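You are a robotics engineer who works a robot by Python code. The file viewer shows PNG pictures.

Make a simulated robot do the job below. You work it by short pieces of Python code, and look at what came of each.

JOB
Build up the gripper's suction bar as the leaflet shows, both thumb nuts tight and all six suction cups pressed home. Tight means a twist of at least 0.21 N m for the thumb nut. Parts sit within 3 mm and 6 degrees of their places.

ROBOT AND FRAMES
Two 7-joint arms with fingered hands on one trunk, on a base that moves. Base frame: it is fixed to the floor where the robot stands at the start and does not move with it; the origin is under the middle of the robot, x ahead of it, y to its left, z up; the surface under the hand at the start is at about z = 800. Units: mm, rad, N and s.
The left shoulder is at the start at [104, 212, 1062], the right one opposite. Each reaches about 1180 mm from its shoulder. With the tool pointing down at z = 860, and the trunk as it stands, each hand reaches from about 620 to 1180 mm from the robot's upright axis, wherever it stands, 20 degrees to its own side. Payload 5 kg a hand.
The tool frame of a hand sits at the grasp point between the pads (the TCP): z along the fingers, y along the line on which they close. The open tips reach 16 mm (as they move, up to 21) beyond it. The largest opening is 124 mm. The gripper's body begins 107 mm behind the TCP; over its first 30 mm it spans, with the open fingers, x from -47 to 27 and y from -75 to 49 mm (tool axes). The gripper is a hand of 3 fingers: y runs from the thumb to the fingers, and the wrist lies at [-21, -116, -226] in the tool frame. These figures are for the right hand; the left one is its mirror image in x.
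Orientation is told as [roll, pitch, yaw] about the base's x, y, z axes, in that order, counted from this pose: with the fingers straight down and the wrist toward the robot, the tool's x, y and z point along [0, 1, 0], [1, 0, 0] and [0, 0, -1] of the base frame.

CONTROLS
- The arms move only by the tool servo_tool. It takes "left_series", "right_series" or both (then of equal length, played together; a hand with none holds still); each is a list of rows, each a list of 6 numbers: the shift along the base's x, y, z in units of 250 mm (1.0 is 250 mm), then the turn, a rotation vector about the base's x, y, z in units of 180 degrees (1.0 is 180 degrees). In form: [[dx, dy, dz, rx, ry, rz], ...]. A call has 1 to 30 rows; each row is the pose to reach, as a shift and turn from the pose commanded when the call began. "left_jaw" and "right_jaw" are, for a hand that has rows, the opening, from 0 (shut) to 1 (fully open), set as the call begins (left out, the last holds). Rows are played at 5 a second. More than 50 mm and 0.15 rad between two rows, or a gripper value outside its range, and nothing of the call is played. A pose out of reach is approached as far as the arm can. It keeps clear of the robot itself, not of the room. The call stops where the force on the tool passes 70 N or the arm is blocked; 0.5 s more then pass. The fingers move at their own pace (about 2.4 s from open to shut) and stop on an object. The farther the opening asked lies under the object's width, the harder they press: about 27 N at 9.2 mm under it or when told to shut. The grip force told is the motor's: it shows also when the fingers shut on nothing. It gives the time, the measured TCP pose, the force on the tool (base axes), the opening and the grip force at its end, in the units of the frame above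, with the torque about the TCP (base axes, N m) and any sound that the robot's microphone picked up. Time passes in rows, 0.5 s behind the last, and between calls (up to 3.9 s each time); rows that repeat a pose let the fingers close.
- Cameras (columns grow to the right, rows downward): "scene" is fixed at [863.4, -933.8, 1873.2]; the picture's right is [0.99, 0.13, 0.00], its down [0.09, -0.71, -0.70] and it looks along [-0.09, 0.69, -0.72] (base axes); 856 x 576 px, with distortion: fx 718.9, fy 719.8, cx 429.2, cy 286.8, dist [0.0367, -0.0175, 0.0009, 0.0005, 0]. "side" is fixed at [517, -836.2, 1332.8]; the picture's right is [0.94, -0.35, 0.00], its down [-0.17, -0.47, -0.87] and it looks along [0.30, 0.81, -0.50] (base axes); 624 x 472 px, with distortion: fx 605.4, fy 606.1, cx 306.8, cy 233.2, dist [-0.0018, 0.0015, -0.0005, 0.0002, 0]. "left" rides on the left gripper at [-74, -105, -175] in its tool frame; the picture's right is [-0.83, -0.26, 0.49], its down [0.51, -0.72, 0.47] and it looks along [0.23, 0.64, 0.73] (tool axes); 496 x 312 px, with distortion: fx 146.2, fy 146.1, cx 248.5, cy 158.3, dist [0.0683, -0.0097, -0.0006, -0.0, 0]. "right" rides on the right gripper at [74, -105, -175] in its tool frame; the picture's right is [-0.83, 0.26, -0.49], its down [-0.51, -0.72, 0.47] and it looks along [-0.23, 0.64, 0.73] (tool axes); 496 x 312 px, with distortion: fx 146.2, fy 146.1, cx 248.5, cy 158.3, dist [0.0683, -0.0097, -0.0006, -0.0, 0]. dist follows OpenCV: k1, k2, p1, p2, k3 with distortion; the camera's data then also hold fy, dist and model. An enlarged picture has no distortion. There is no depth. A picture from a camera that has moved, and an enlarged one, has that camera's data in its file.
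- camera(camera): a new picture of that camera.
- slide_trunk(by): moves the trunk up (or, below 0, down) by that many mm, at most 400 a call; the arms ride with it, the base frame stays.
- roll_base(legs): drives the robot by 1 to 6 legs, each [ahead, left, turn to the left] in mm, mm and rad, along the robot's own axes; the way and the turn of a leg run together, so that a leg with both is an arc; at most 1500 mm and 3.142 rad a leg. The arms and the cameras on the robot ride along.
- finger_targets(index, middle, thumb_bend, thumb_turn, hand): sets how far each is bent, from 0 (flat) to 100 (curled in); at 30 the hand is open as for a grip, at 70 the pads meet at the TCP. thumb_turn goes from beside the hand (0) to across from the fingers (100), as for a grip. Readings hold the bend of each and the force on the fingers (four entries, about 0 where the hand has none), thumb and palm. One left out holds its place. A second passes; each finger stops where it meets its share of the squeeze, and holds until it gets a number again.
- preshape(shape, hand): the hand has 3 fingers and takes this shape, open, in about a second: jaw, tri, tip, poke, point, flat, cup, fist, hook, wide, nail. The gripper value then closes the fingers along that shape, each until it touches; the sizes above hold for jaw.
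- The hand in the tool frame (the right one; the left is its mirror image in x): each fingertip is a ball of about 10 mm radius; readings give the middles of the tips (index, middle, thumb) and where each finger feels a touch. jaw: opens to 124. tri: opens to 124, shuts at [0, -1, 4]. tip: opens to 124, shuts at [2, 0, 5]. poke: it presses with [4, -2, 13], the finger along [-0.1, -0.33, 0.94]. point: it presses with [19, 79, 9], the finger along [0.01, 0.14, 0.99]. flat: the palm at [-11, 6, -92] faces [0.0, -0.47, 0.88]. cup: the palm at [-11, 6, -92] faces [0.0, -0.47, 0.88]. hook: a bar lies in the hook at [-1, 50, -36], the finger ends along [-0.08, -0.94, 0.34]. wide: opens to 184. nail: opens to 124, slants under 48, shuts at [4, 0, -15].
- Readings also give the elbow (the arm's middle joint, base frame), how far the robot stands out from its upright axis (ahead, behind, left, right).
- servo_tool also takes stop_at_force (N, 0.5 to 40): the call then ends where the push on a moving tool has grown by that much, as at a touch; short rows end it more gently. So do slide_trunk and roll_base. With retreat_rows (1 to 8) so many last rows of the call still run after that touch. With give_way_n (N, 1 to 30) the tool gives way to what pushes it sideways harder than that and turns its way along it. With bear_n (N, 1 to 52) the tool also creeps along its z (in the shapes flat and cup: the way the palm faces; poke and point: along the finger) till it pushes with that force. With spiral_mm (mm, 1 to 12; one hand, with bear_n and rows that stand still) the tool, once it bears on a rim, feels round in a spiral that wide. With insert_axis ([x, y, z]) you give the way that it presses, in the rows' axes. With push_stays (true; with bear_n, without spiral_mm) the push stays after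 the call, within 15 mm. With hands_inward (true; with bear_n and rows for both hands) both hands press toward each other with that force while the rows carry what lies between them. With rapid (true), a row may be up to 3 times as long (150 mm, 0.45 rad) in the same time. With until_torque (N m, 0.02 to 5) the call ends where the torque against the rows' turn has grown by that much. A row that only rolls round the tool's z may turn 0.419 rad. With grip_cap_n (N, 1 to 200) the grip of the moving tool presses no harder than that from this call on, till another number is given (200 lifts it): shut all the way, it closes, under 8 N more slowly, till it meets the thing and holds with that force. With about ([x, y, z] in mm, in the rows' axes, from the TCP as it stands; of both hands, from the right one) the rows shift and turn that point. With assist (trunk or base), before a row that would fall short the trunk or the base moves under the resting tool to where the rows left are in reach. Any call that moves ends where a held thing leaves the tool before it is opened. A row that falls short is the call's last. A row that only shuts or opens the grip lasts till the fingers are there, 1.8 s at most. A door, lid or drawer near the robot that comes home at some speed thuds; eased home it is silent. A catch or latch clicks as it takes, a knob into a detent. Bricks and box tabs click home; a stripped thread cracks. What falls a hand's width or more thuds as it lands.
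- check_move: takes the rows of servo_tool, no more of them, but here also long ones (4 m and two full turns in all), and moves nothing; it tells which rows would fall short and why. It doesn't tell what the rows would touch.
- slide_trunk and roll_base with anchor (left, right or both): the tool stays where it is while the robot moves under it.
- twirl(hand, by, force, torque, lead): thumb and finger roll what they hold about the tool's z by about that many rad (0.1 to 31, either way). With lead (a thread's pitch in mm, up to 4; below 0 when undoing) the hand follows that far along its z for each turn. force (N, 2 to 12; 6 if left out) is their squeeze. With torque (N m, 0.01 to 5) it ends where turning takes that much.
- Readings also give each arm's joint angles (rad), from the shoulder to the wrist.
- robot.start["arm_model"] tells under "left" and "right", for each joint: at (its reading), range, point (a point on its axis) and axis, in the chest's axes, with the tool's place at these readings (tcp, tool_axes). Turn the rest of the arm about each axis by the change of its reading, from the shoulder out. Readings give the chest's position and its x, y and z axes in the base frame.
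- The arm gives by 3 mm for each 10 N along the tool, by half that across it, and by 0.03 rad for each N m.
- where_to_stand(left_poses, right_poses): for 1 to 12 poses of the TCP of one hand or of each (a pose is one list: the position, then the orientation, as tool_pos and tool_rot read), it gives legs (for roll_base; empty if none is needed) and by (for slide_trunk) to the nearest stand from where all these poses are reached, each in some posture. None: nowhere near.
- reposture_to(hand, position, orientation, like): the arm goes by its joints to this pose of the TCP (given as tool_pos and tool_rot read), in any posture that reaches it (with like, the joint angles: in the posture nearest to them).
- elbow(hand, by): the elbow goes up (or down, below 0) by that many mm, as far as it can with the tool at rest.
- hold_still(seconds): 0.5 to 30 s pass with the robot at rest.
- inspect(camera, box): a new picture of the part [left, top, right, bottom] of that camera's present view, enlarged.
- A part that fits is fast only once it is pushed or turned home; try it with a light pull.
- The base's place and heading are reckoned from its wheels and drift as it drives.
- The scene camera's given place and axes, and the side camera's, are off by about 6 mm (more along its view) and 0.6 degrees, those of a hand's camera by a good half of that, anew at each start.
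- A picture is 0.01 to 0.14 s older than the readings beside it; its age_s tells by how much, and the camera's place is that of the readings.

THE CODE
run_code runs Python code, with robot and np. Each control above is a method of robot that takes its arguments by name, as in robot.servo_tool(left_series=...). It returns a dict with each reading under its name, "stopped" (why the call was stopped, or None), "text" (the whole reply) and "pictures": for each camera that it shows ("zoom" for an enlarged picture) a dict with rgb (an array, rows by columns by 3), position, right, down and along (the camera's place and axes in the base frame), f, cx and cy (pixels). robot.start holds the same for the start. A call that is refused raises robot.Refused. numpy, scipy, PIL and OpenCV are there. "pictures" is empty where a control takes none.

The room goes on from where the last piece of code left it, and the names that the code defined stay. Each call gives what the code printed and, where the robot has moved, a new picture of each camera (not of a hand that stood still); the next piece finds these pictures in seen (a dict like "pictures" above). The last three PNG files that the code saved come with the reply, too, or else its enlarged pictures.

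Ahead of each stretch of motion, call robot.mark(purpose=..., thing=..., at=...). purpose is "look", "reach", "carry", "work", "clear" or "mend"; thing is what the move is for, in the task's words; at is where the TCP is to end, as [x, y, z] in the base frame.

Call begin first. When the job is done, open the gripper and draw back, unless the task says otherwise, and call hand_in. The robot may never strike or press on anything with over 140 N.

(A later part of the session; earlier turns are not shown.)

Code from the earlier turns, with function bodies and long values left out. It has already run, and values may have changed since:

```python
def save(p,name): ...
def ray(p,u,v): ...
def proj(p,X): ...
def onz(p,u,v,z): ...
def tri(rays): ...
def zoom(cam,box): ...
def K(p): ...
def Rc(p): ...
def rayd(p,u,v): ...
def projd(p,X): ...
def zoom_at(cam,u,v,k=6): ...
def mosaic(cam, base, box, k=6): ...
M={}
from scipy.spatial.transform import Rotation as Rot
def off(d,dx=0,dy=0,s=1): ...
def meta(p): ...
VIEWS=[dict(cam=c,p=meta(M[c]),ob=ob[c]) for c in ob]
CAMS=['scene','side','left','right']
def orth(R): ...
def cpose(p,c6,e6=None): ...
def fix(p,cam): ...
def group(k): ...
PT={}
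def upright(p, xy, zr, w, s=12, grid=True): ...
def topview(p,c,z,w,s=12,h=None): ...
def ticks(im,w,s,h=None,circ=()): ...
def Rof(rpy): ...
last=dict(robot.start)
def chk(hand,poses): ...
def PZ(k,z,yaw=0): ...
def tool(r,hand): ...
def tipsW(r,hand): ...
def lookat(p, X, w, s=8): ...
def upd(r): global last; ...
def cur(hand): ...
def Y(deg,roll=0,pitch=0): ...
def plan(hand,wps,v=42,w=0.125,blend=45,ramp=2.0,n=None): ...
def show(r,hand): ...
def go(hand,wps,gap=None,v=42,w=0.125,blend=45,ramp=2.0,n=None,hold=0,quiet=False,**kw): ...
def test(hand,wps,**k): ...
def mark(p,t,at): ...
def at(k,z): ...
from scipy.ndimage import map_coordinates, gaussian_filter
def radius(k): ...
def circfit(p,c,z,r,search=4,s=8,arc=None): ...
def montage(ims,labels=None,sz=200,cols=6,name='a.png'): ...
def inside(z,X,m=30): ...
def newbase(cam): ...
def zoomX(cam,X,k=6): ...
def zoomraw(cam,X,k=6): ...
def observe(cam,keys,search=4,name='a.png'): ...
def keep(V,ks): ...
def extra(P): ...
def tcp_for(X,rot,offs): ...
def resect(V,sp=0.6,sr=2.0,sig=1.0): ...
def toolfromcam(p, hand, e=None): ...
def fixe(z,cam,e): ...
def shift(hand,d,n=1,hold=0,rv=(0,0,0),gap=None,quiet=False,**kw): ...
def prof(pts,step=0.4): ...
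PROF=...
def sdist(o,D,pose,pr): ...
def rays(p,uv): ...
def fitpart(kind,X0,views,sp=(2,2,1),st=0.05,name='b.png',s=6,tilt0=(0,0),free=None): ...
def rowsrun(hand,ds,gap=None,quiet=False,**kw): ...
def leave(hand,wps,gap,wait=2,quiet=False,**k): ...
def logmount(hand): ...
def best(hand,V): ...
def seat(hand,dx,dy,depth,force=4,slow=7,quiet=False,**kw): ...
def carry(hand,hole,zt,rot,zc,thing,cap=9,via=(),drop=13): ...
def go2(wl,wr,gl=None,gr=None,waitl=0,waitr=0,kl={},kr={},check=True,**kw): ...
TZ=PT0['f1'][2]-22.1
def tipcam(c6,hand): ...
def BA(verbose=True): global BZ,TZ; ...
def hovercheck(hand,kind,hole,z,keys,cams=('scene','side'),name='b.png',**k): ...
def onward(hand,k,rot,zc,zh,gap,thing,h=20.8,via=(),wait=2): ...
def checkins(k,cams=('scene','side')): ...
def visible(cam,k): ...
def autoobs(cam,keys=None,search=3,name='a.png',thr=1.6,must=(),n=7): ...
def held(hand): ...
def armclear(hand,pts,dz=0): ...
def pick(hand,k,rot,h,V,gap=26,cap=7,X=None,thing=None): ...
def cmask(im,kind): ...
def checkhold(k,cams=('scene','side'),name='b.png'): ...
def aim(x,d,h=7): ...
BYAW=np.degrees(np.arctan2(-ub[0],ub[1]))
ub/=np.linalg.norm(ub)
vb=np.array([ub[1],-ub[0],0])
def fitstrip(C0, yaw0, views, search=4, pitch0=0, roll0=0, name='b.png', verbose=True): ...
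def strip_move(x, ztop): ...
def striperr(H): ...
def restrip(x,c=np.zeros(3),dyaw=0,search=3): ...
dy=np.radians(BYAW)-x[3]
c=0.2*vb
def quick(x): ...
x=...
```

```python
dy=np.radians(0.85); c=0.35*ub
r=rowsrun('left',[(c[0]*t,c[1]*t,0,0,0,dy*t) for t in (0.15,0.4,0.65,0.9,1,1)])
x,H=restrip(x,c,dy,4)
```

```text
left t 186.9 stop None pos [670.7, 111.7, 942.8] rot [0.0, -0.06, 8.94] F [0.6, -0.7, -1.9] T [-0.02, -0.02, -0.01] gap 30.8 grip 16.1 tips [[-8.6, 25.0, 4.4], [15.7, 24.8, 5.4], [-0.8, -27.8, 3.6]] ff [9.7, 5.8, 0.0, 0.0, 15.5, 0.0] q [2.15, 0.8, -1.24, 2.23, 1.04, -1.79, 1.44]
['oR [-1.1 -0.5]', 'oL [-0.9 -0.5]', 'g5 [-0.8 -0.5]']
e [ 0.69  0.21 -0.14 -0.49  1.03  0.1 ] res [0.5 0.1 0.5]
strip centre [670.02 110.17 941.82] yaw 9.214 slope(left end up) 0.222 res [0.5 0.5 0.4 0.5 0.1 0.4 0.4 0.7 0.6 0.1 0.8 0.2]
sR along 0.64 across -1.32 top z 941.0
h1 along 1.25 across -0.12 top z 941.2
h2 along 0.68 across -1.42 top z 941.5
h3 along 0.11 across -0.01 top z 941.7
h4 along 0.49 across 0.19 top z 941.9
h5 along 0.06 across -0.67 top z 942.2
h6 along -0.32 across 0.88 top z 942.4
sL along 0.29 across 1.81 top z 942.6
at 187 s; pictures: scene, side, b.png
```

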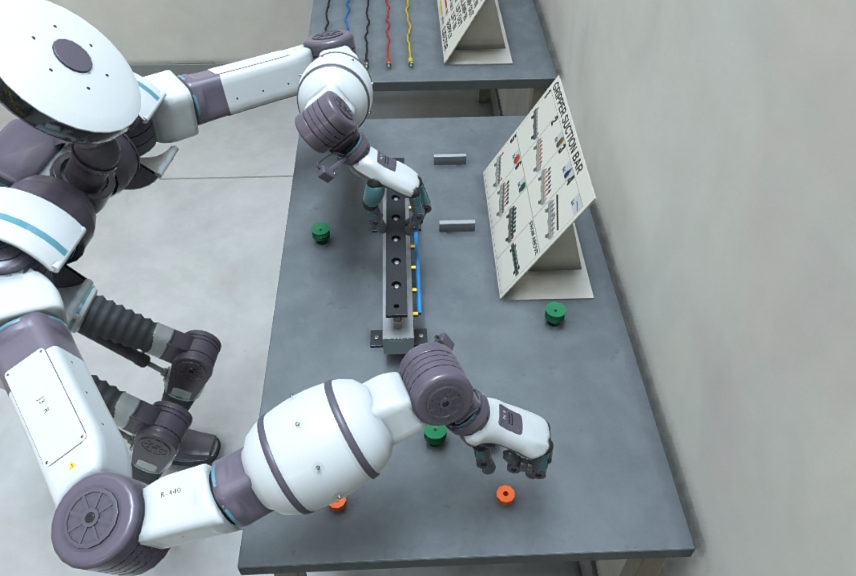

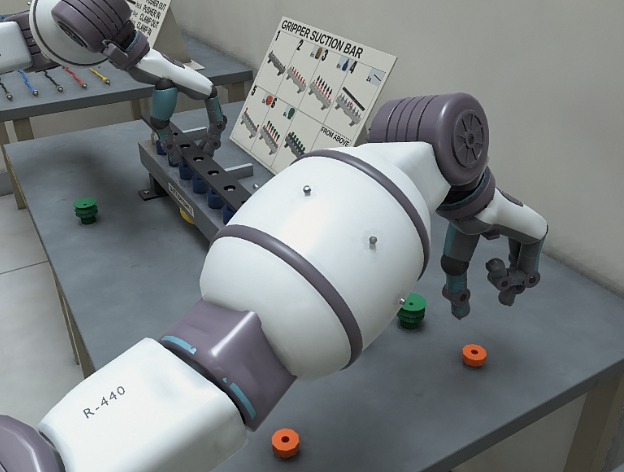

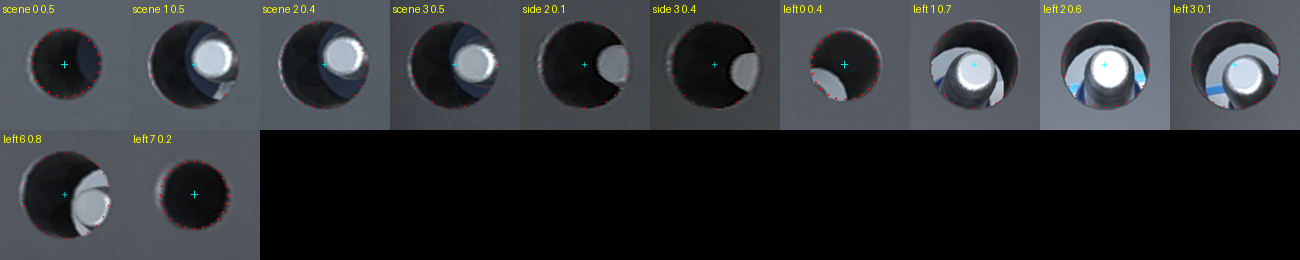

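```python
dy=np.radians(0.42); c=-0.35*ub-0.15*vb
r=rowsrun('left',[(c[0]*t,c[1]*t,-1.0*t,0,0,dy*t) for t in (0.25,0.6,0.9,1,1)])
x,H=restrip(x,c+[0,0,-.7],dy,3)
```

```text
left t 188.0 stop None pos [672.6, 109.6, 941.6] rot [0.0, -0.17, 9.51] F [1.0, -0.1, -2.2] T [0.01, -0.01, -0.03] gap 30.8 grip 16.1 tips [[-8.6, 25.0, 4.4], [15.7, 24.8, 5.4], [-0.8, -27.8, 3.6]] ff [9.7, 5.8, 0.0, 0.0, 15.5, 0.1] q [2.15, 0.8, -1.24, 2.23, 1.04, -1.79, 1.44]
['oR [-1.   0.7]', 'oL [-1.   0.1]', 'g5 [-1.9  0.8]']
e [ 0.42 -0.29  0.35 -1.47 -0.29  0.2 ] res [0.5 0.4 0.3]
strip centre [670.43 109.44 940.41] yaw 9.71 slope(left end up) 0.194 res [0.8 0.4 0.2 0.3 0.7 0.8 0.5 0.8 0.8 0.3 1.  0.3]
sR along -0.16 across 0.75 top z 939.7
h1 along 0.46 across 1.51 top z 939.9
h2 along -0.12 across -0.33 top z 940.1
h3 along -0.69 across 0.54 top z 940.3
h4 along -0.30 across 0.20 top z 940.5
h5 along -0.73 across -1.19 top z 940.7
h6 along -1.11 across -0.18 top z 940.9
sL along -0.50 across 0.30 top z 941.1
at 188 s; pictures: scene, side, b.png
```

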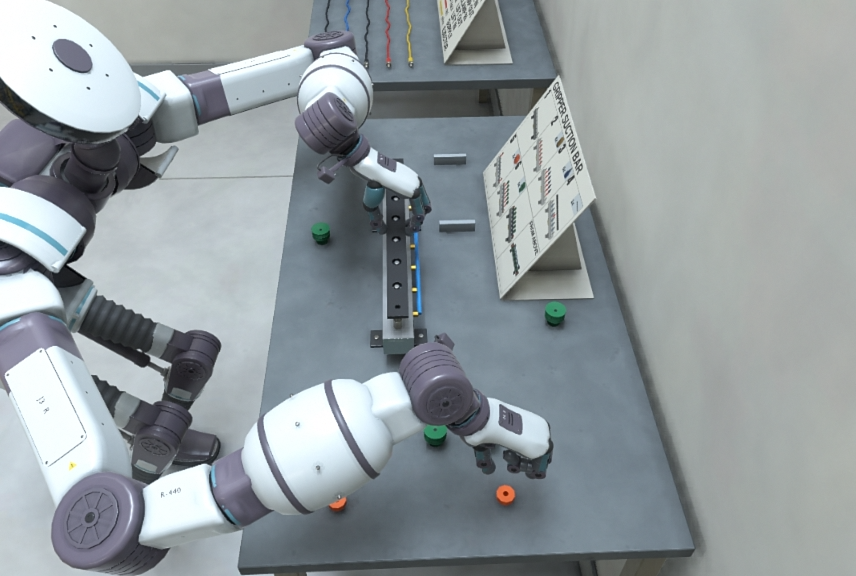

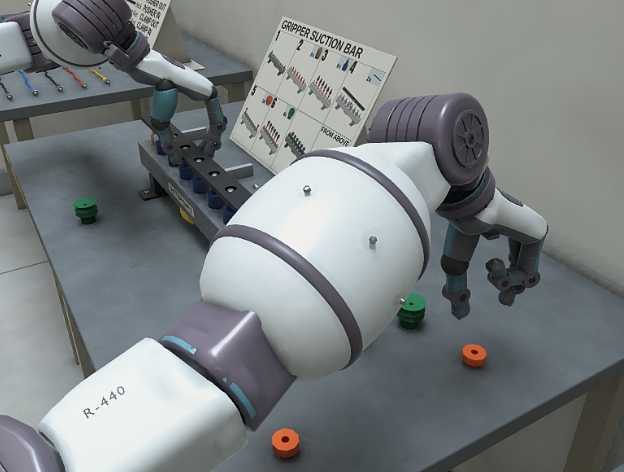

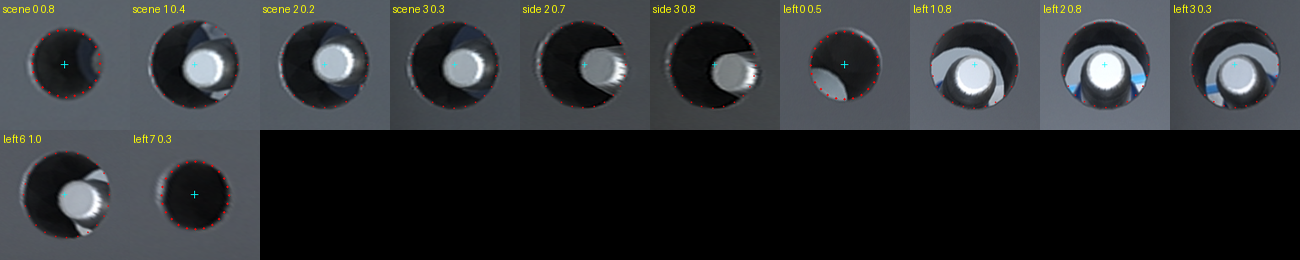

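```python
c=-0.4*vb
r=rowsrun('left',[(c[0],c[1],-z) for z in (0.7,1.7,3,4.5,6,7.5)],stop_at_force=4)
x,H=restrip(x,c+[0,0,-6],0,4)
```

```text
left t 189.7 stop None pos [672.2, 108.9, 934.4] rot [-0.11, -0.17, 9.51] F [-1.1, 0.8, -2.5] T [0.02, -0.02, -0.03] gap 30.8 grip 15.7 tips [[-8.6, 25.0, 4.4], [15.7, 24.8, 5.4], [-0.8, -27.8, 3.6]] ff [9.6, 5.8, 0.0, 0.0, 15.5, 0.0] q [2.14, 0.8, -1.25, 2.23, 1.03, -1.78, 1.45]
['oR [0.9 0.5]', 'oL [0.7 1.2]', 'g5 [3.  0.9]']
e [-0.18 -0.23 -0.33  1.37 -1.91 -0.31] res [0.1 0.1 0.5]
strip centre [670.34 109.16 933.3 ] yaw 9.63 slope(left end up) 0.096 res [0.9 0.5 0.1 0.4 1.1 0.9 2.8 0.7 0.3 0.7 0.5 0.1]
sR along -0.42 across 0.32 top z 932.9
h1 along 0.19 across 1.15 top z 933.0
h2 along -0.38 across -0.60 top z 933.1
h3 along -0.95 across 0.36 top z 933.2
h4 along -0.56 across 0.11 top z 933.3
h5 along -0.99 across -1.20 top z 933.5
h6 along -1.36 across -0.10 top z 933.6
sL along -0.76 across 0.45 top z 933.6
at 190 s; pictures: scene, left, side, b.png
```

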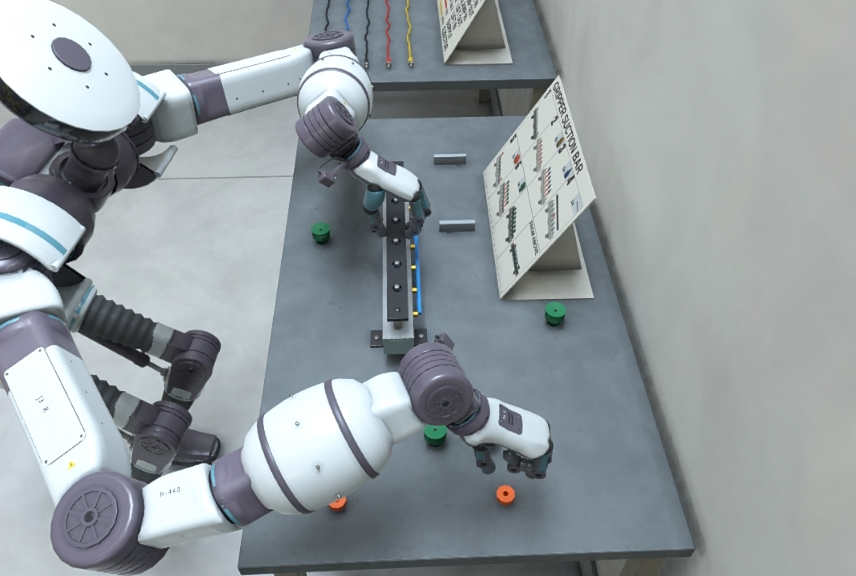

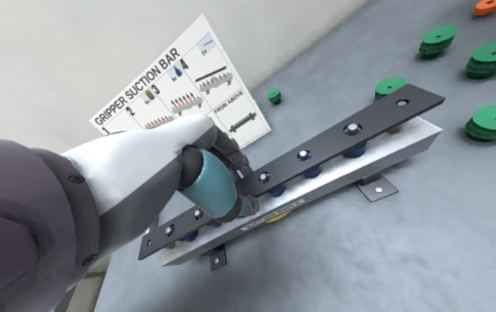

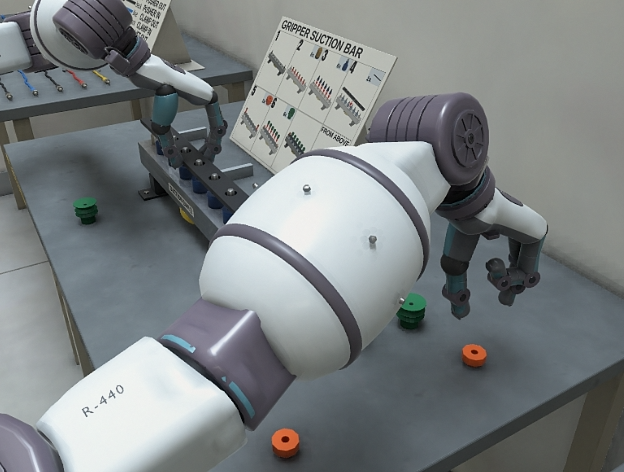

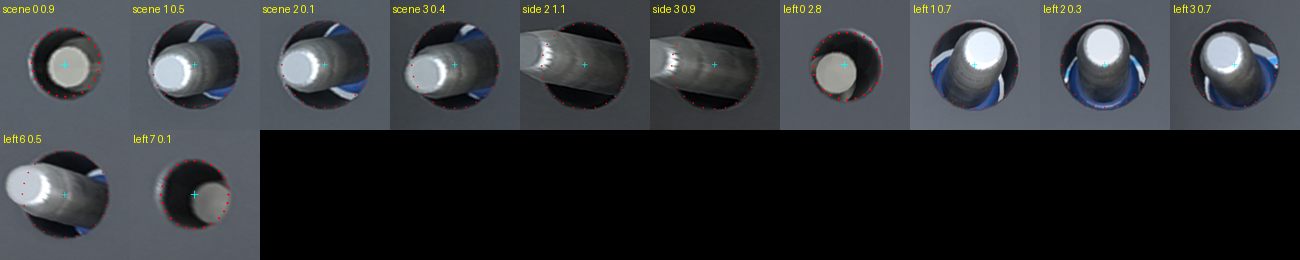

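```python
c=-0.3*vb+0.5*ub
r=rowsrun('left',[(c[0],c[1],-z) for z in (1.5,4,7,10,12.5,14.5,16,17.2,18.2,19)],stop_at_force=4)
x,H=restrip(x,c+[0,0,-17],0,3)
```

```text
left t 191.9 stop None pos [671.4, 109.3, 916.6] rot [-0.11, -0.17, 9.51] F [1.1, -1.0, 1.4] T [-0.01, -0.02, 0.04] gap 31.1 grip 16.2 tips [[-8.6, 25.0, 4.4], [15.7, 24.8, 5.4], [-0.8, -27.8, 3.6]] ff [10.0, 6.1, 0.1, 0.1, 15.9, 0.0] q [2.12, 0.8, -1.27, 2.24, 1.0, -1.77, 1.46]
['oR [-0.4  0.2]', 'oL [-0.1 -0.3]', 'g5 [-1.3 -0.1]']
e [ 0.07 -0.08  0.31 -0.36  0.41  0.52] res [0.2 0.2 0.1]
strip centre [669.48 108.9  915.64] yaw 9.614 slope(left end up) 0.154 res [0.7 0.5 0.4 0.4 0.7 1.3 1.  0.7 1.  1.3 3.2 0.4]
sR along -0.54 across -0.62 top z 915.1
h1 along 0.08 across 0.23 top z 915.2
h2 along -0.49 across -1.50 top z 915.4
h3 along -1.06 across -0.53 top z 915.6
h4 along -0.68 across -0.77 top z 915.7
h5 along -1.11 across -2.05 top z 915.9
h6 along -1.48 across -0.94 top z 916.1
sL along -0.87 across -0.37 top z 916.2
at 192 s; pictures: scene, left, side, b.png
```

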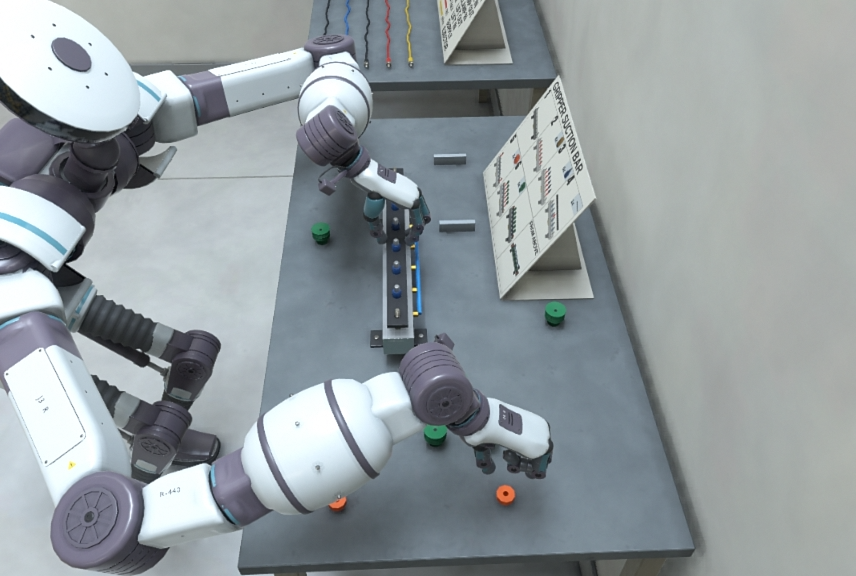

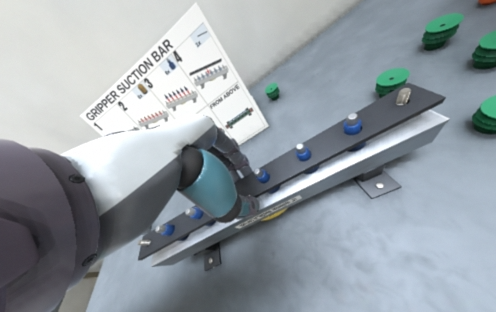

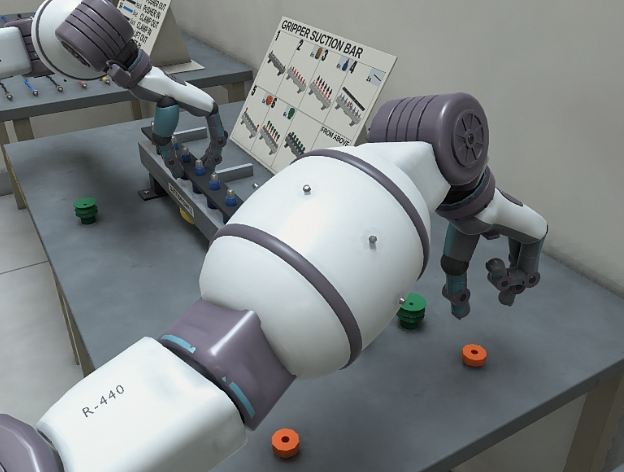

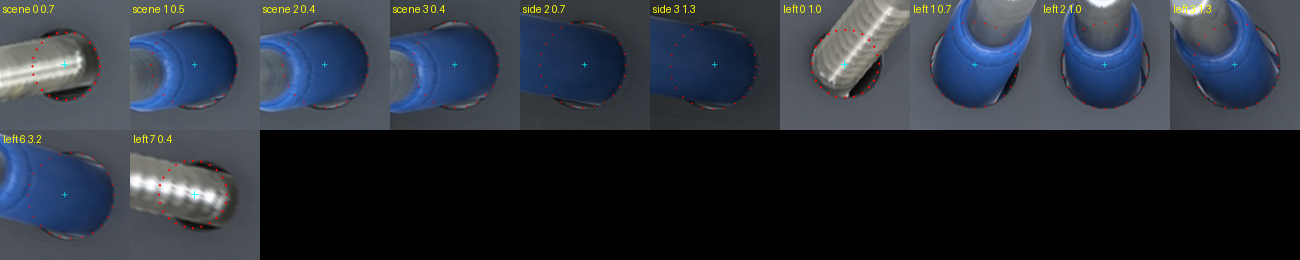

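```python
p,_=cur('left'); mark('clear','black strip',[660,590,1000])
leave('left',[([p[0],p[1],1000],None),([660,590,1000],Y(-20))],gap=56,wait=3)
F={c:fix(M[c],c) for c in CAMS}; F['right']=fixe(M['right'],'right',VIEWS[2]['e'])
im,_=upright(F['side'],PT['sR'],(912,930),3,s=20,grid=False); g=im.astype(float).mean((1,2)); g-=gaussian_filter(g,20)
fr=np.linspace(0.3,1.4,400); A=[abs((g*np.exp(2j*np.pi*f*np.arange(len(g))/20)).sum()) for f in fr]; print('pitch',1/fr[np.argmax(A)])
VR=autoobs('right',must=['n2'],n=4,thr=2.5)
def nutangle(p,c,z):
    im=topview(p,c,z,20,10); m=gaussian_filter(cmask(im,'n').astype(float),1); g=gaussian_filter(im.astype(float),(1,1,0))[...,1]
    th=np.radians(np.arange(0,360,2)); rr=np.arange(12.5,16.5,0.05)
    prof=np.array([map_coordinates(m,[(20-rr*np.cos(t))*10,(20-rr*np.sin(t))*10],order=1).sum()*0.05+12.5 for t in th])
    o=np.array(p['position']); away=np.arctan2(c[1]-o[1],c[0]-o[0]); k=np.cos(th-away)>0.05
    A=np.c_[np.ones(k.sum()),np.cos(th[k]),np.sin(th[k]),np.cos(10*th[k]),np.sin(10*th[k])]; s=np.linalg.lstsq(A,prof[k],rcond=None)[0]
    return np.degrees(np.arctan2(s[4],s[3]))/10,np.hypot(s[3],s[4]),s[0],im
ims=[]
for k in ['n1','n2']:
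    for c in ['scene','side']:
        a,amp,r0,im=nutangle(F[c],PT[k],PT[k][2]); print(k,c,'corner at',round(a,1),round(amp,2),round(r0,2)); ims.append(im)
zs=zoomX('scene',at('h3',915)); zd=zoomX('side',at('h4',915)); save(zd,'b.png')
```

```text
left t 197.1 stop None pos [658.6, 591.4, 999.5] rot [-0.11, 0.0, -20.23] F [-0.4, 0.3, 0.7] T [0.0, 0.0, 0.01] gap 55.2 grip 0.1 tips [[-9.1, 37.0, 4.9], [14.9, 37.0, 5.3], [-0.2, -38.8, 3.7]] ff [0.0, 0.0, 0.0, 0.1, 0.1, 0.0] q [1.97, 1.56, -0.98, 1.73, 1.74, -1.27, -0.17]
pitch 1.269083969465649
['n2 [1.2 0.9]', 'g3 [1.1 0.7]', 'g4 [1.1 0.7]']
e [-0.71 -0.41  0.13  1.98 -0.21  0.77] res [0.3 0.2 0.1]
n1 scene corner at 3.8 0.29 14.75
n1 side corner at 3.9 0.29 14.72
n2 scene corner at -8.6 0.28 14.72
n2 side corner at -8.5 0.29 14.73
at 197 s; pictures: scene, left, side, a.png, b.png
```

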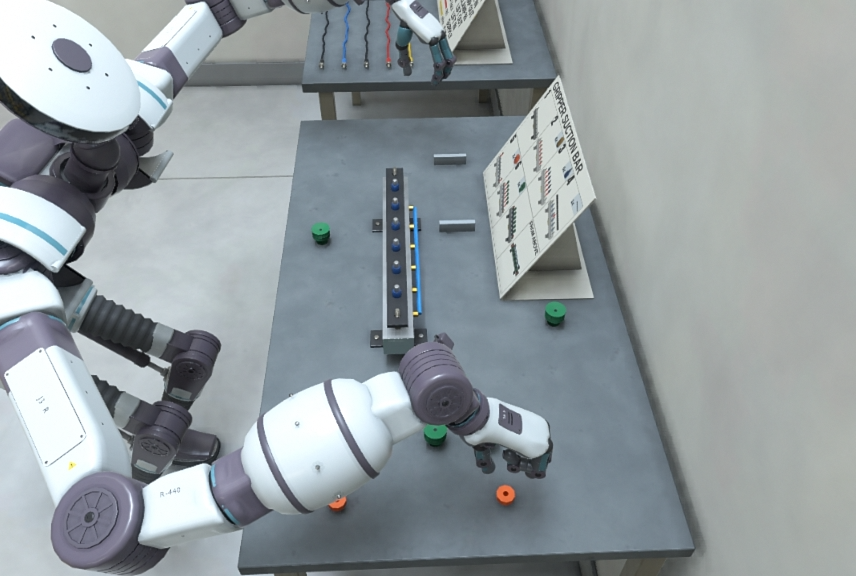

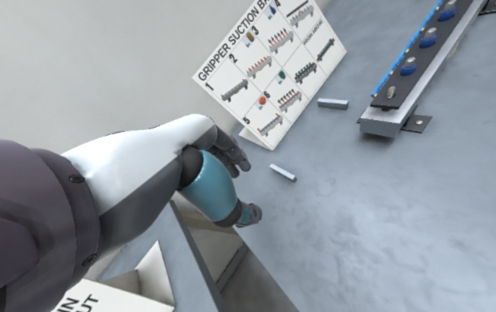

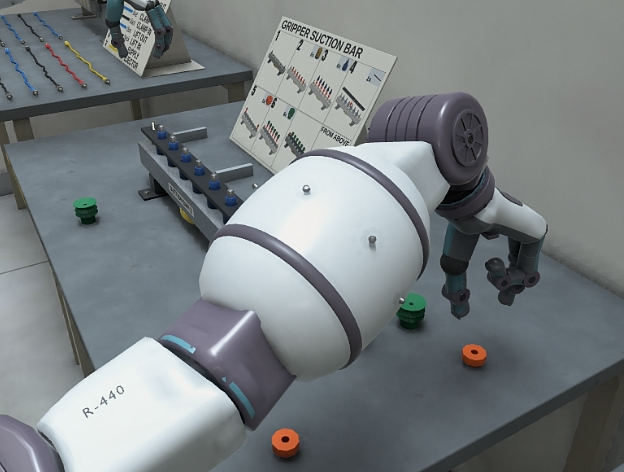

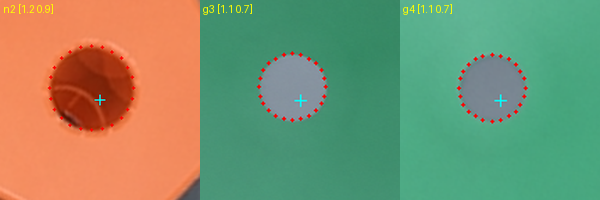

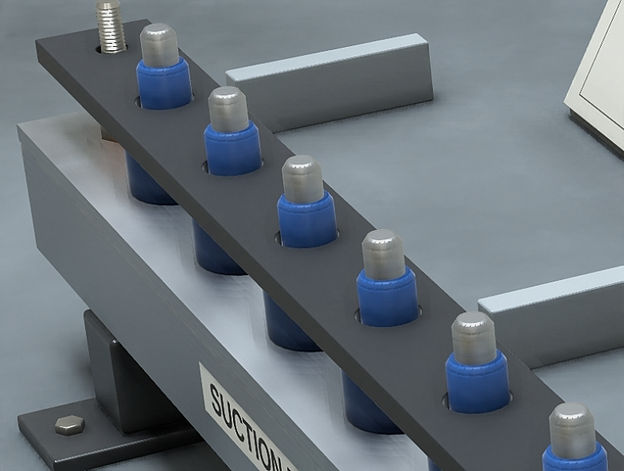

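```python
r=pick('right','n2',Y(9.5),17.8,VR,gap=40,thing='thumb nut 1'); assert 18<last['right_finger_gap']<32
SZT=PT['sR'][2]; print(SZT)
carry('right','sR',SZT+5+17.5,Y(10),975,'thumb nut 1',cap=9,drop=8)
V,x,d=hovercheck('right','n','sR',SZT+5,['oR','g1','g2','g3','g5','oL','sL'],s=6); print('base - stud top',(x[:3]-PT['sR']).round(2))
```

```text
tool by cam [ 919.32 -364.06  899.9 ] read [ 919.9 -364.3  899.1]
d [  0.5    1.56 -81.49]
right t 200.5 stop None pos [918.8, -361.9, 818.4] rot [0.06, -0.23, 9.11] F [1.6, 0.7, -0.3] T [-0.02, -0.02, 0.02] gap 24.0 grip 7.1 tips [[2.4, 20.5, 4.6], [-12.6, -4.8, -69.5], [-0.2, -24.2, 2.7]] ff [6.4, 0.1, 0.0, 0.0, 6.4, 0.0] q [1.86, 0.92, -1.06, 1.47, -2.02, 1.14, -2.79]
[[1.0, 13.1, 5.3], None, [1.0, -15.1, 2.6]]
931.5438521779654
right t 204.1 stop None pos [706.8, -96.7, 955.2] rot [-0.06, -0.06, 10.03] F [1.0, -0.3, -0.3] T [0.05, 0.0, -0.02] gap 23.2 grip 8.8 tips [[2.9, 19.9, 5.4], [-12.7, -2.6, -70.9], [0.9, -23.0, 4.5]] ff [8.1, 0.0, 0.0, 0.1, 8.1, 0.0] q [2.05, 0.78, -1.09, 2.13, -2.07, 1.64, -2.12]
[705.5 -95.3 954. ] [[2.8, 12.8, 4.6], None, [-0.1, -15.7, 4.1]]
['oR [-0.1  1.2]', 'g1 [0.3 0.8]', 'g5 [1.8 2.5]']
e [ 0.41 -0.48 -0.55  2.22 -1.41 -0.14] res [0.5 0.4 1.2]
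fit n base [704.96 -95.93 937.71] tilt(deg about x,y) [-2.   1.2] bias [-0.06 -0.1   0.06] sd [0.1  0.1  0.05] [0.5 0.5] inl [193, 130, 162]
base - hole [ 0.4  -1.44 52.16]
tool by cam [705.57 -96.01 956.13] read [706.8 -96.7 955.2]
base - stud top [ 0.4  -1.44  6.17]
at 204 s; pictures: scene, right, side, a.png, b.png
```

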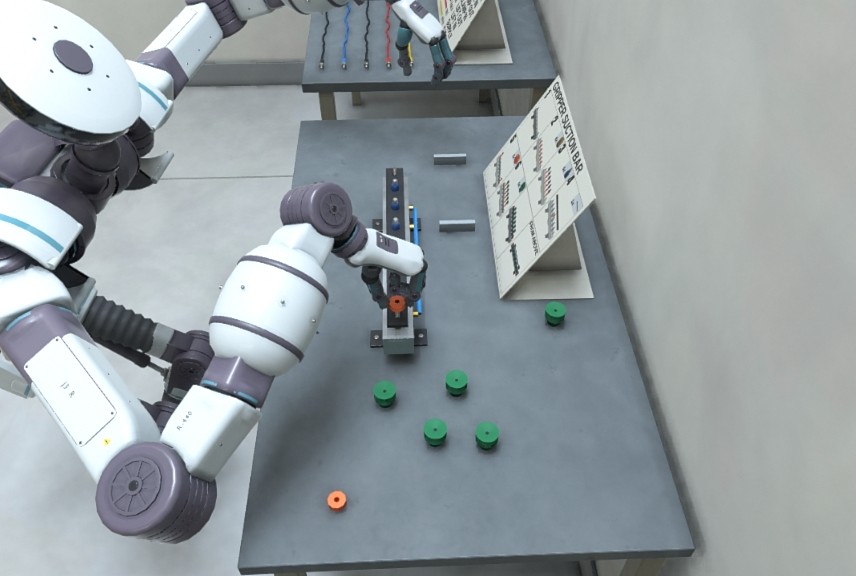

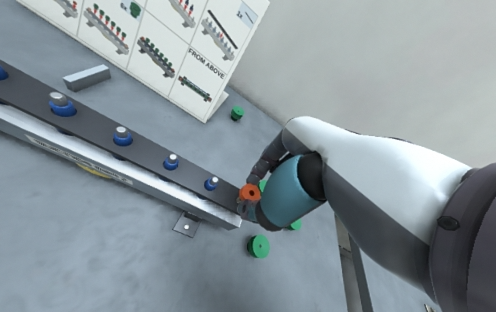

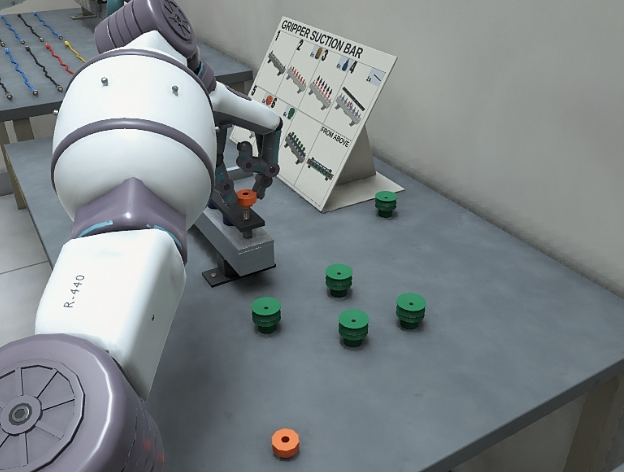

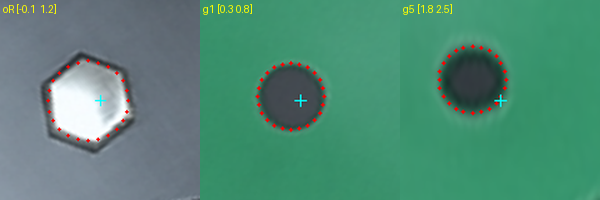

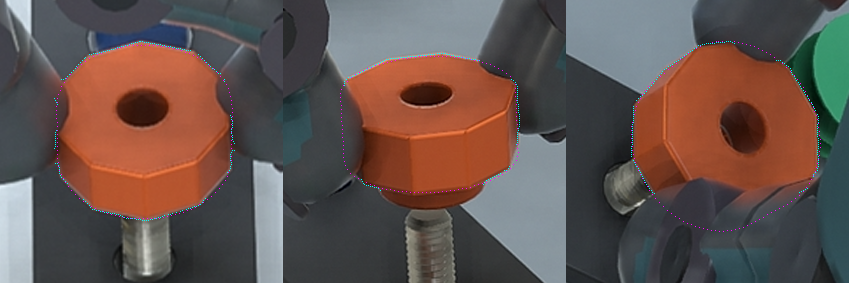

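```python
POLY=[None]
def sdist(o,D,pose,pr):
    Rp=Rot.from_rotvec([pose[3],pose[4],0]).as_matrix(); ol=Rp.T@(o-pose[:3]); Dl=D@Rp
    t=(pr[:,1][None,:]-ol[2])/Dl[:,2:3]
    x=ol[0]+t*Dl[:,0:1]; y=ol[1]+t*Dl[:,1:2]; rho=np.hypot(x,y); rr=pr[:,0][None,:]+0*rho
    if POLY[0] is not None:
        a=(np.arctan2(y,x)-np.radians(POLY[0])+np.pi/10)%(np.pi/5)-np.pi/10
        rr=np.where(rr>13,rr/np.cos(a),rr)
    s=rho-rr
    j=s.argmin(1); i=np.arange(len(j)); nx,ny=x[i,j]/rho[i,j],y[i,j]/rho[i,j]
    sl=(nx*Dl[:,0]+ny*Dl[:,1])/Dl[:,2]
    return s[i,j]/np.sqrt(1+sl**2)
PROF['n']=np.vstack([prof([(10.2,0.3),(10.2,5.0)]),prof([(14.4,5.2),(14.4,17.1)])])
def fitnut(X0,views,flat,**k):
    POLY[0]=flat
    try: return fitpart('n',X0,views,**k)
    finally: POLY[0]=None
for k,fl in (('n1',21.8),('n2',9.5)):
    xx,_=fitnut(at(k,TZ),[F['scene'],F['side'],F['right']],fl,name=None); print((xx[:3]-at(k,TZ)).round(2))
c=x[:3]+[0,0,9]; vs=[zoomX('scene',c),zoomX('side',c),fixe(zoomraw('right',c),'right',V['e'])]
x,_=fitnut(x[:3],vs,10.2,s=8); print('base - stud top',(x[:3]-PT['sR']).round(2))
def nuttop(vs,X0):
    R_=[]
    for z in vs:
        X,sc,I=circfit(z,X0,X0[2],4.4,2.5); o=np.array(z['position']); R_.append((o,(X-o)/np.linalg.norm(X-o)))
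    return tri(R_)
T,e=nuttop(vs,x[:3]+[0,0,17.1]); print('top - stud',(T-PT['sR']).round(2),np.round(e,2))
```

```text
fit n base [ 652.78 -405.81  800.58] tilt(deg about x,y) [-0.6  0.1] bias [-0.    0.04  0.04] sd [0.09 0.14 0.07] [0.7 0.4] inl [267, 200, 248]
[ 0.04 -0.05  0.21]
fit n base [ 919.3  -361.61  800.48] tilt(deg about x,y) [-0.5 -0.1] bias [0.1  0.12 0.02] sd [0.09 0.09 0.06] [0.5 0.4] inl [266, 188, 246]
[0.14 0.19 0.11]
fit n base [705.12 -95.89 937.94] tilt(deg about x,y) [-2.1  0.3] bias [0.03 0.07 0.22] sd [0.07 0.08 0.04] [0.4 0.3] inl [271, 215, 220]
base - stud top [ 0.56 -1.41  6.39]
top - stud [ 0.47 -1.14 23.11] [0.17 0.13 0.08]
at 204 s; pictures: b.png
```

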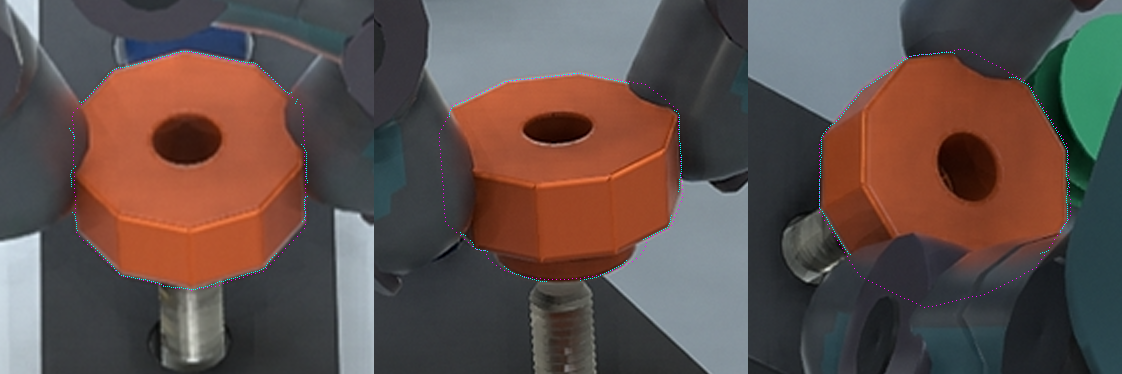

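```python
r=rowsrun('right',[(-0.5,1.45,-z) for z in (1.5,3.5,5,6.5,8,9.5,11,12.5,14,15.5)],stop_at_force=3); print(r.get('right_touch'))
def nutlook(k,zguess,flat=None,cams=('scene','side'),s=7):
    c=at(k,zguess+9); vs=[zoomX(cm,c) for cm in cams]
    x,_=fitnut(at(k,zguess),vs,flat,s=s,sp=(1,1,3)) if flat is not None else fitpart('n',at(k,zguess),vs,s=s,sp=(1,1,3))
    T,e=nuttop(vs,x[:3]+[0,0,17.1]); print('base - stud top',(x[:3]-PT[k]).round(2),'top',(T-PT[k]).round(2),'z',T[2].round(2),np.round(e,2)); return x,vs
newbase('right'); x,vs=nutlook('sR',last['right_tool_pos'][2]-17.8,10.2,cams=('scene','side','right'))
```

```text
right t 206.5 stop None pos [707.3, -95.2, 938.9] rot [-0.17, 0.11, 10.03] F [-2.2, -1.8, 0.8] T [-0.02, 0.03, 0.0] gap 22.8 grip 9.3 tips [[3.5, 19.2, 4.9], [-12.7, -2.6, -70.9], [1.1, -24.3, 4.5]] ff [6.6, 0.0, 0.0, 0.0, 9.2, 0.1] q [2.03, 0.78, -1.1, 2.13, -2.09, 1.62, -2.11]
[[1.7, 12.0, 4.7], None, [1.0, -15.5, 4.4]]
fit n base [704.62 -94.51 922.01] tilt(deg about x,y) [-2.2  1.2] bias [0.03 0.1  0.15] sd [0.07 0.08 0.04] [0.4 0.3] inl [253, 201, 189]
base - stud top [ 0.06 -0.03 -9.53] top [0.11 0.5  7.32] z 938.86 [0.08 0.04 0.1 ]
at 207 s; pictures: scene, right, side, b.png
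```

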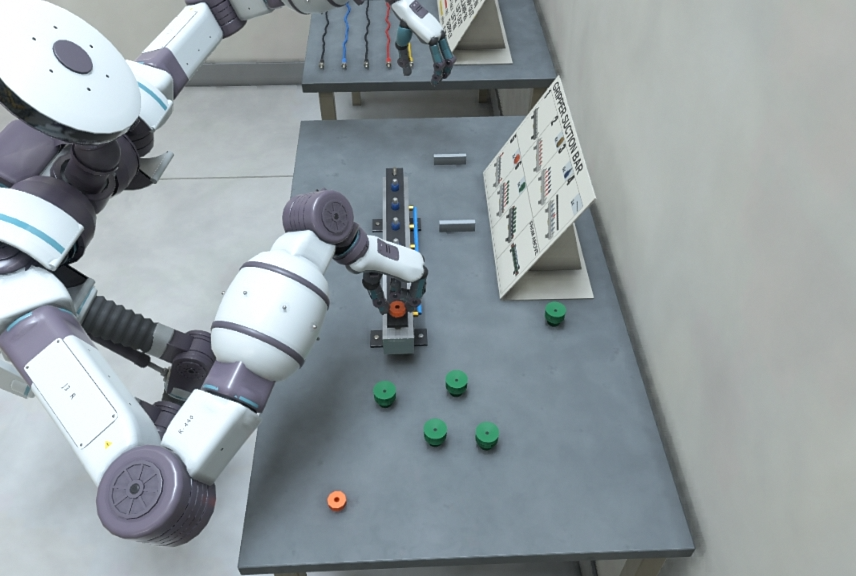

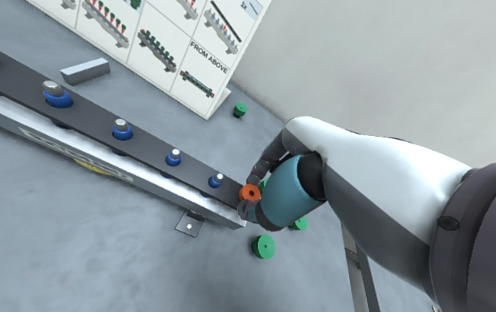

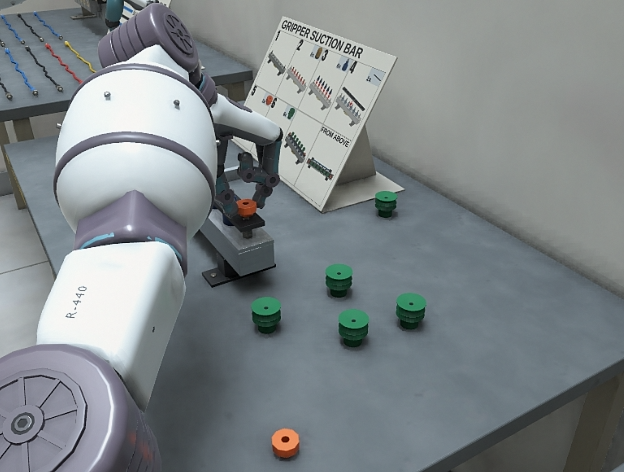

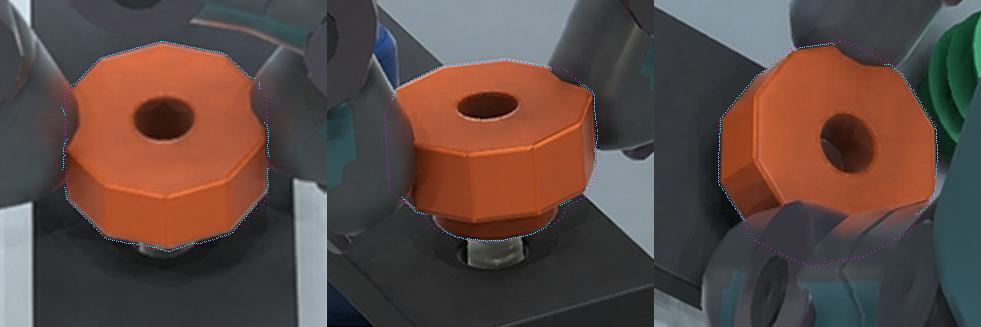

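```python
r=rowsrun('right',[(-0.6,-0.5,-z) for z in (0.6,1.4,2.2,3,3.8,4.6,5.4,6.2)],stop_at_force=3.5); print(r.get('right_touch')); print([l for l in r['text'].split('\n') if 'allow' in l or 'sound' in l])
newbase('right'); x,vs=nutlook('sR',last['right_tool_pos'][2]-17.3,10.2,cams=('scene','side','right'))
```

```text
right t 208.1 stop stopped in row 5 (right hand): the force on the tool changed by as much as was asked; the commanded pose now lies on the row's line, as far along as the tool got pos [706.5, -94.1, 936.5] rot [-0.11, 0.0, 9.97] F [-0.7, -1.0, 0.4] T [0.01, -0.04, 0.02] gap 22.6 grip 9.0 tips [[2.0, 20.3, 5.2], [-12.7, -2.6, -70.9], [0.7, -22.6, 2.8]] ff [8.5, 0.0, 0.0, 0.0, 8.7, 0.0] q [2.02, 0.79, -1.1, 2.14, -2.09, 1.62, -2.11]
[[1.8, 12.6, 4.7], None, [2.4, -14.4, 3.1]]
["right joints allow a turn about the tool's z of: [5.411, -0.698]"]
fit n base [704.05 -94.94 921.1 ] tilt(deg about x,y) [-2.2  1.7] bias [-0.05  0.01  0.17] sd [0.08 0.08 0.04] [0.4 0.3] inl [250, 206, 141]
base - stud top [ -0.51  -0.46 -10.44] top [-0.31 -0.26  6.39] z 937.93 [0.38 0.11 0.47]
at 208 s; pictures: scene, side, b.png
```

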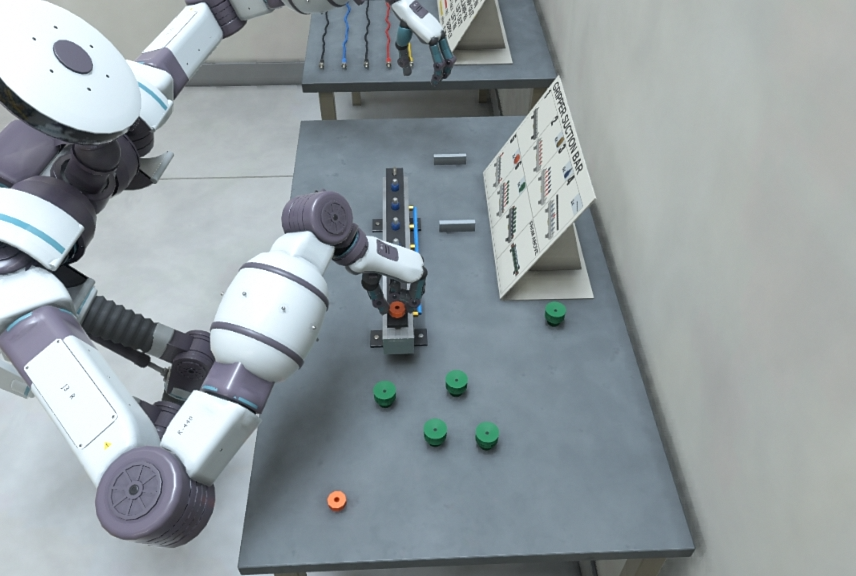

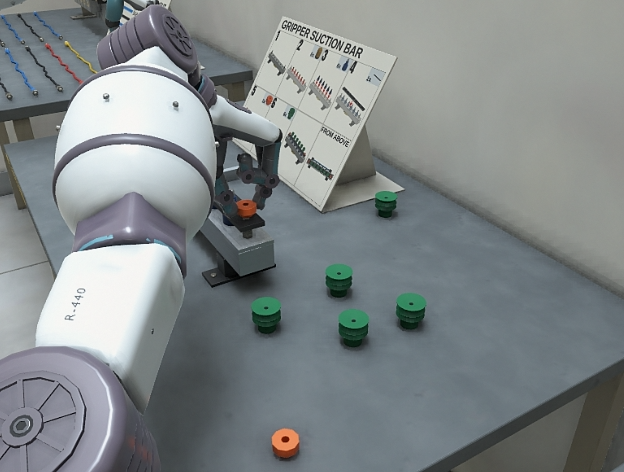

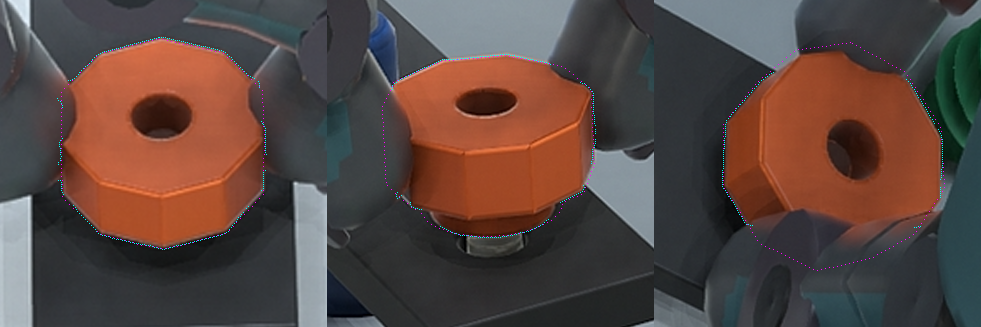

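```python
mark('work','thumb nut 1',np.array(last['right_tool_pos'])-[0,0,5.4])
r=upd(robot.twirl(hand='right',by=6.3,lead=1.25,torque=0.15)); show(r,'right'); print(r['text'][:500])
newbase('right'); x,vs=nutlook('sR',920,None,cams=('scene','side'))
```

```text
right t 228.6 stop None pos [705.7, -93.3, 936.5] rot [-0.11, 0.06, 9.97] F [0.4, -0.4, -0.1] T [0.03, 0.02, 0.01] gap 25.5 grip 0.1 tips [[8.7, 23.7, 5.1], [-12.8, -3.4, -62.0], [-6.1, -26.0, 4.0]] ff [0.0, 0.0, 0.0, 0.0, 0.0, 0.0] q [2.02, 0.79, -1.1, 2.14, -2.1, 1.62, -2.11]
time_s: 228.6
left_tool_pos: [658.9, 591.3, 998.9]
left_tool_rot: [0.0, 0.002, -0.351]
left_ft_force: [0.2, -0.2, -0.1]
left_wrist_torque: [0.03, -0.01, -0.01]
left_finger_gap: 55.2
left_gripper_force: 0.0
left_shape: jaw
left_bend: [52.0, 52.0, 52.0, 100.0]
left_finger forces: [0.0, 0.0, 0.0, 0.0, 0.1, 0.1]
left_fingertips: [[-9.1, 37.0, 4.9], [14.9, 37.0, 5.3], [-0.2, -38.8, 3.7]]
left_joint angles: [1.974, 1.562, -0.976, 1.733, 1.735, -1.276, -0.168]
left_elbow: [142.7, 690.9, 1072.2]
right_t
fit n base [704.05 -95.4  919.67] tilt(deg about x,y) [-2.8  2.3] bias [-0.23 -0.13] sd [0.1  0.17 0.1 ] [0.5 0.4] inl [204, 219]
base - stud top [ -0.51  -0.92 -11.88] top [-0.13  0.2   4.44] z 935.98 [0.02 0.02]
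at 229 s; pictures: scene, right, side, b.png
```

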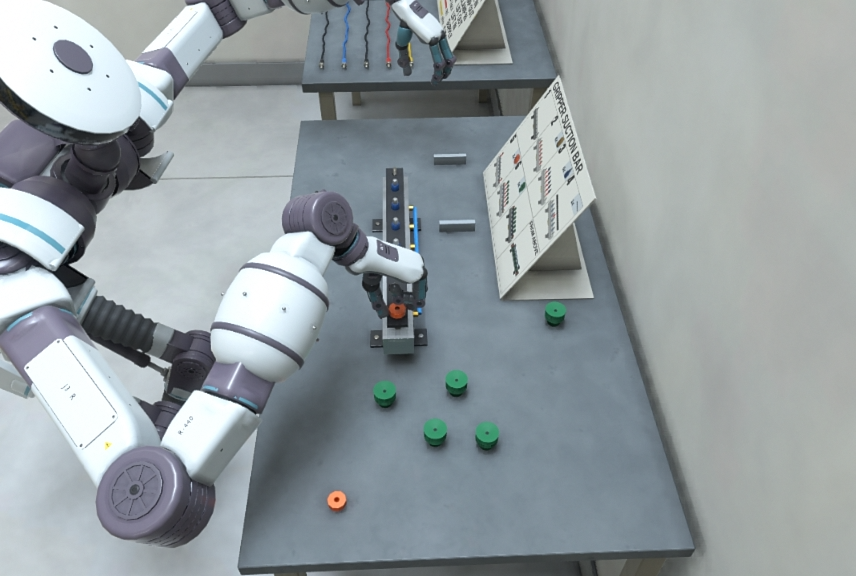

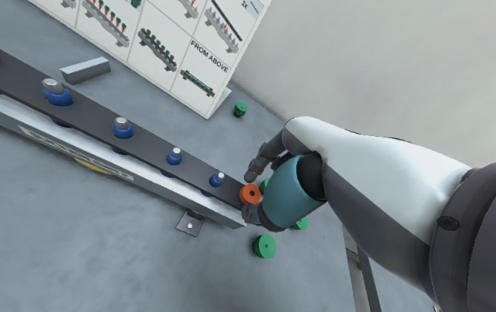

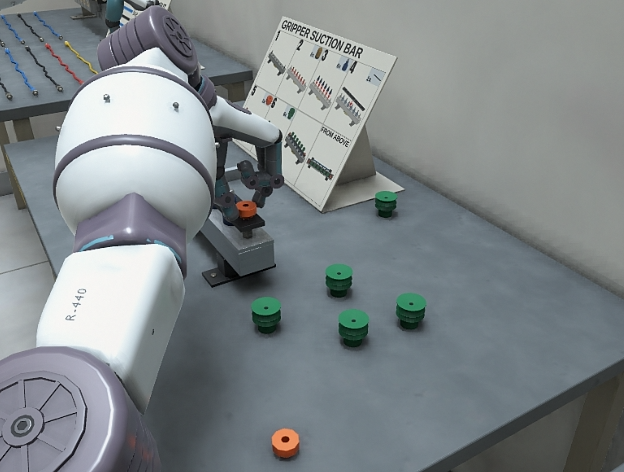

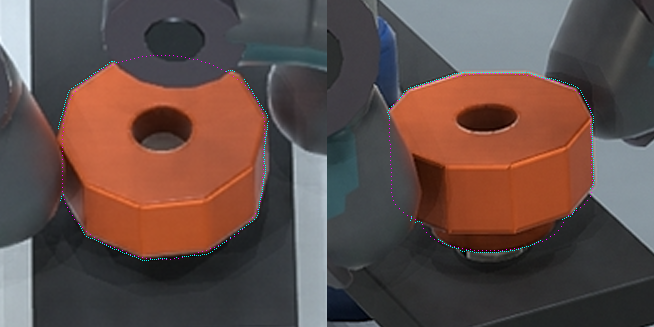

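```python
def extra_lines(r):
    std=('time_s','left_','right_','trunk','robot x','stands','chest')
    return [l for l in r['text'].split('\n') if not l.startswith(std)]
print(extra_lines(r))
r=upd(robot.twirl(hand='right',by=24,lead=1.25,torque=0.28)); show(r,'right'); print(extra_lines(r))
newbase('right'); x,vs=nutlook('sR',916.5,None,cams=('scene','side'))
```

```text
['fingers rolled: 6.301', 'strokes: 10']
right t 345.9 stop it turns too hard, or the strokes slip, at about 0.23 N m pos [701.2, -111.4, 942.9] rot [2.29, 1.2, -90.18] F [0.7, -1.0, 0.2] T [0.02, 0.0, -0.01] gap 53.0 grip 0.0 tips [[-0.6, 35.2, 5.4], [-12.0, -4.3, -57.4], [0.2, -36.8, 2.9]] ff [0.0, 0.0, 0.0, 0.0, 0.0, 0.0] q [2.62, 0.5, -1.84, 1.84, -1.47, 2.0, -0.32]
    ['stopped: it turns too hard, or the strokes slip, at about 0.23 N m']
['fingers rolled: 23.3', 'strokes: 34', 'stopped: it turns too hard, or the strokes slip, at about 0.23 N m']
fit n base [703.99 -93.75 912.94] tilt(deg about x,y) [-6.9  2. ] bias [-0.25 -0.14] sd [0.19 0.31 0.28] [0.9 0.8] inl [124, 79]
base - stud top [ -0.57   0.73 -18.6 ] top [ 0.01  0.14 -0.28] z 931.26 [0.01 0.01]
at 346 s; pictures: scene, right, side, b.png
```

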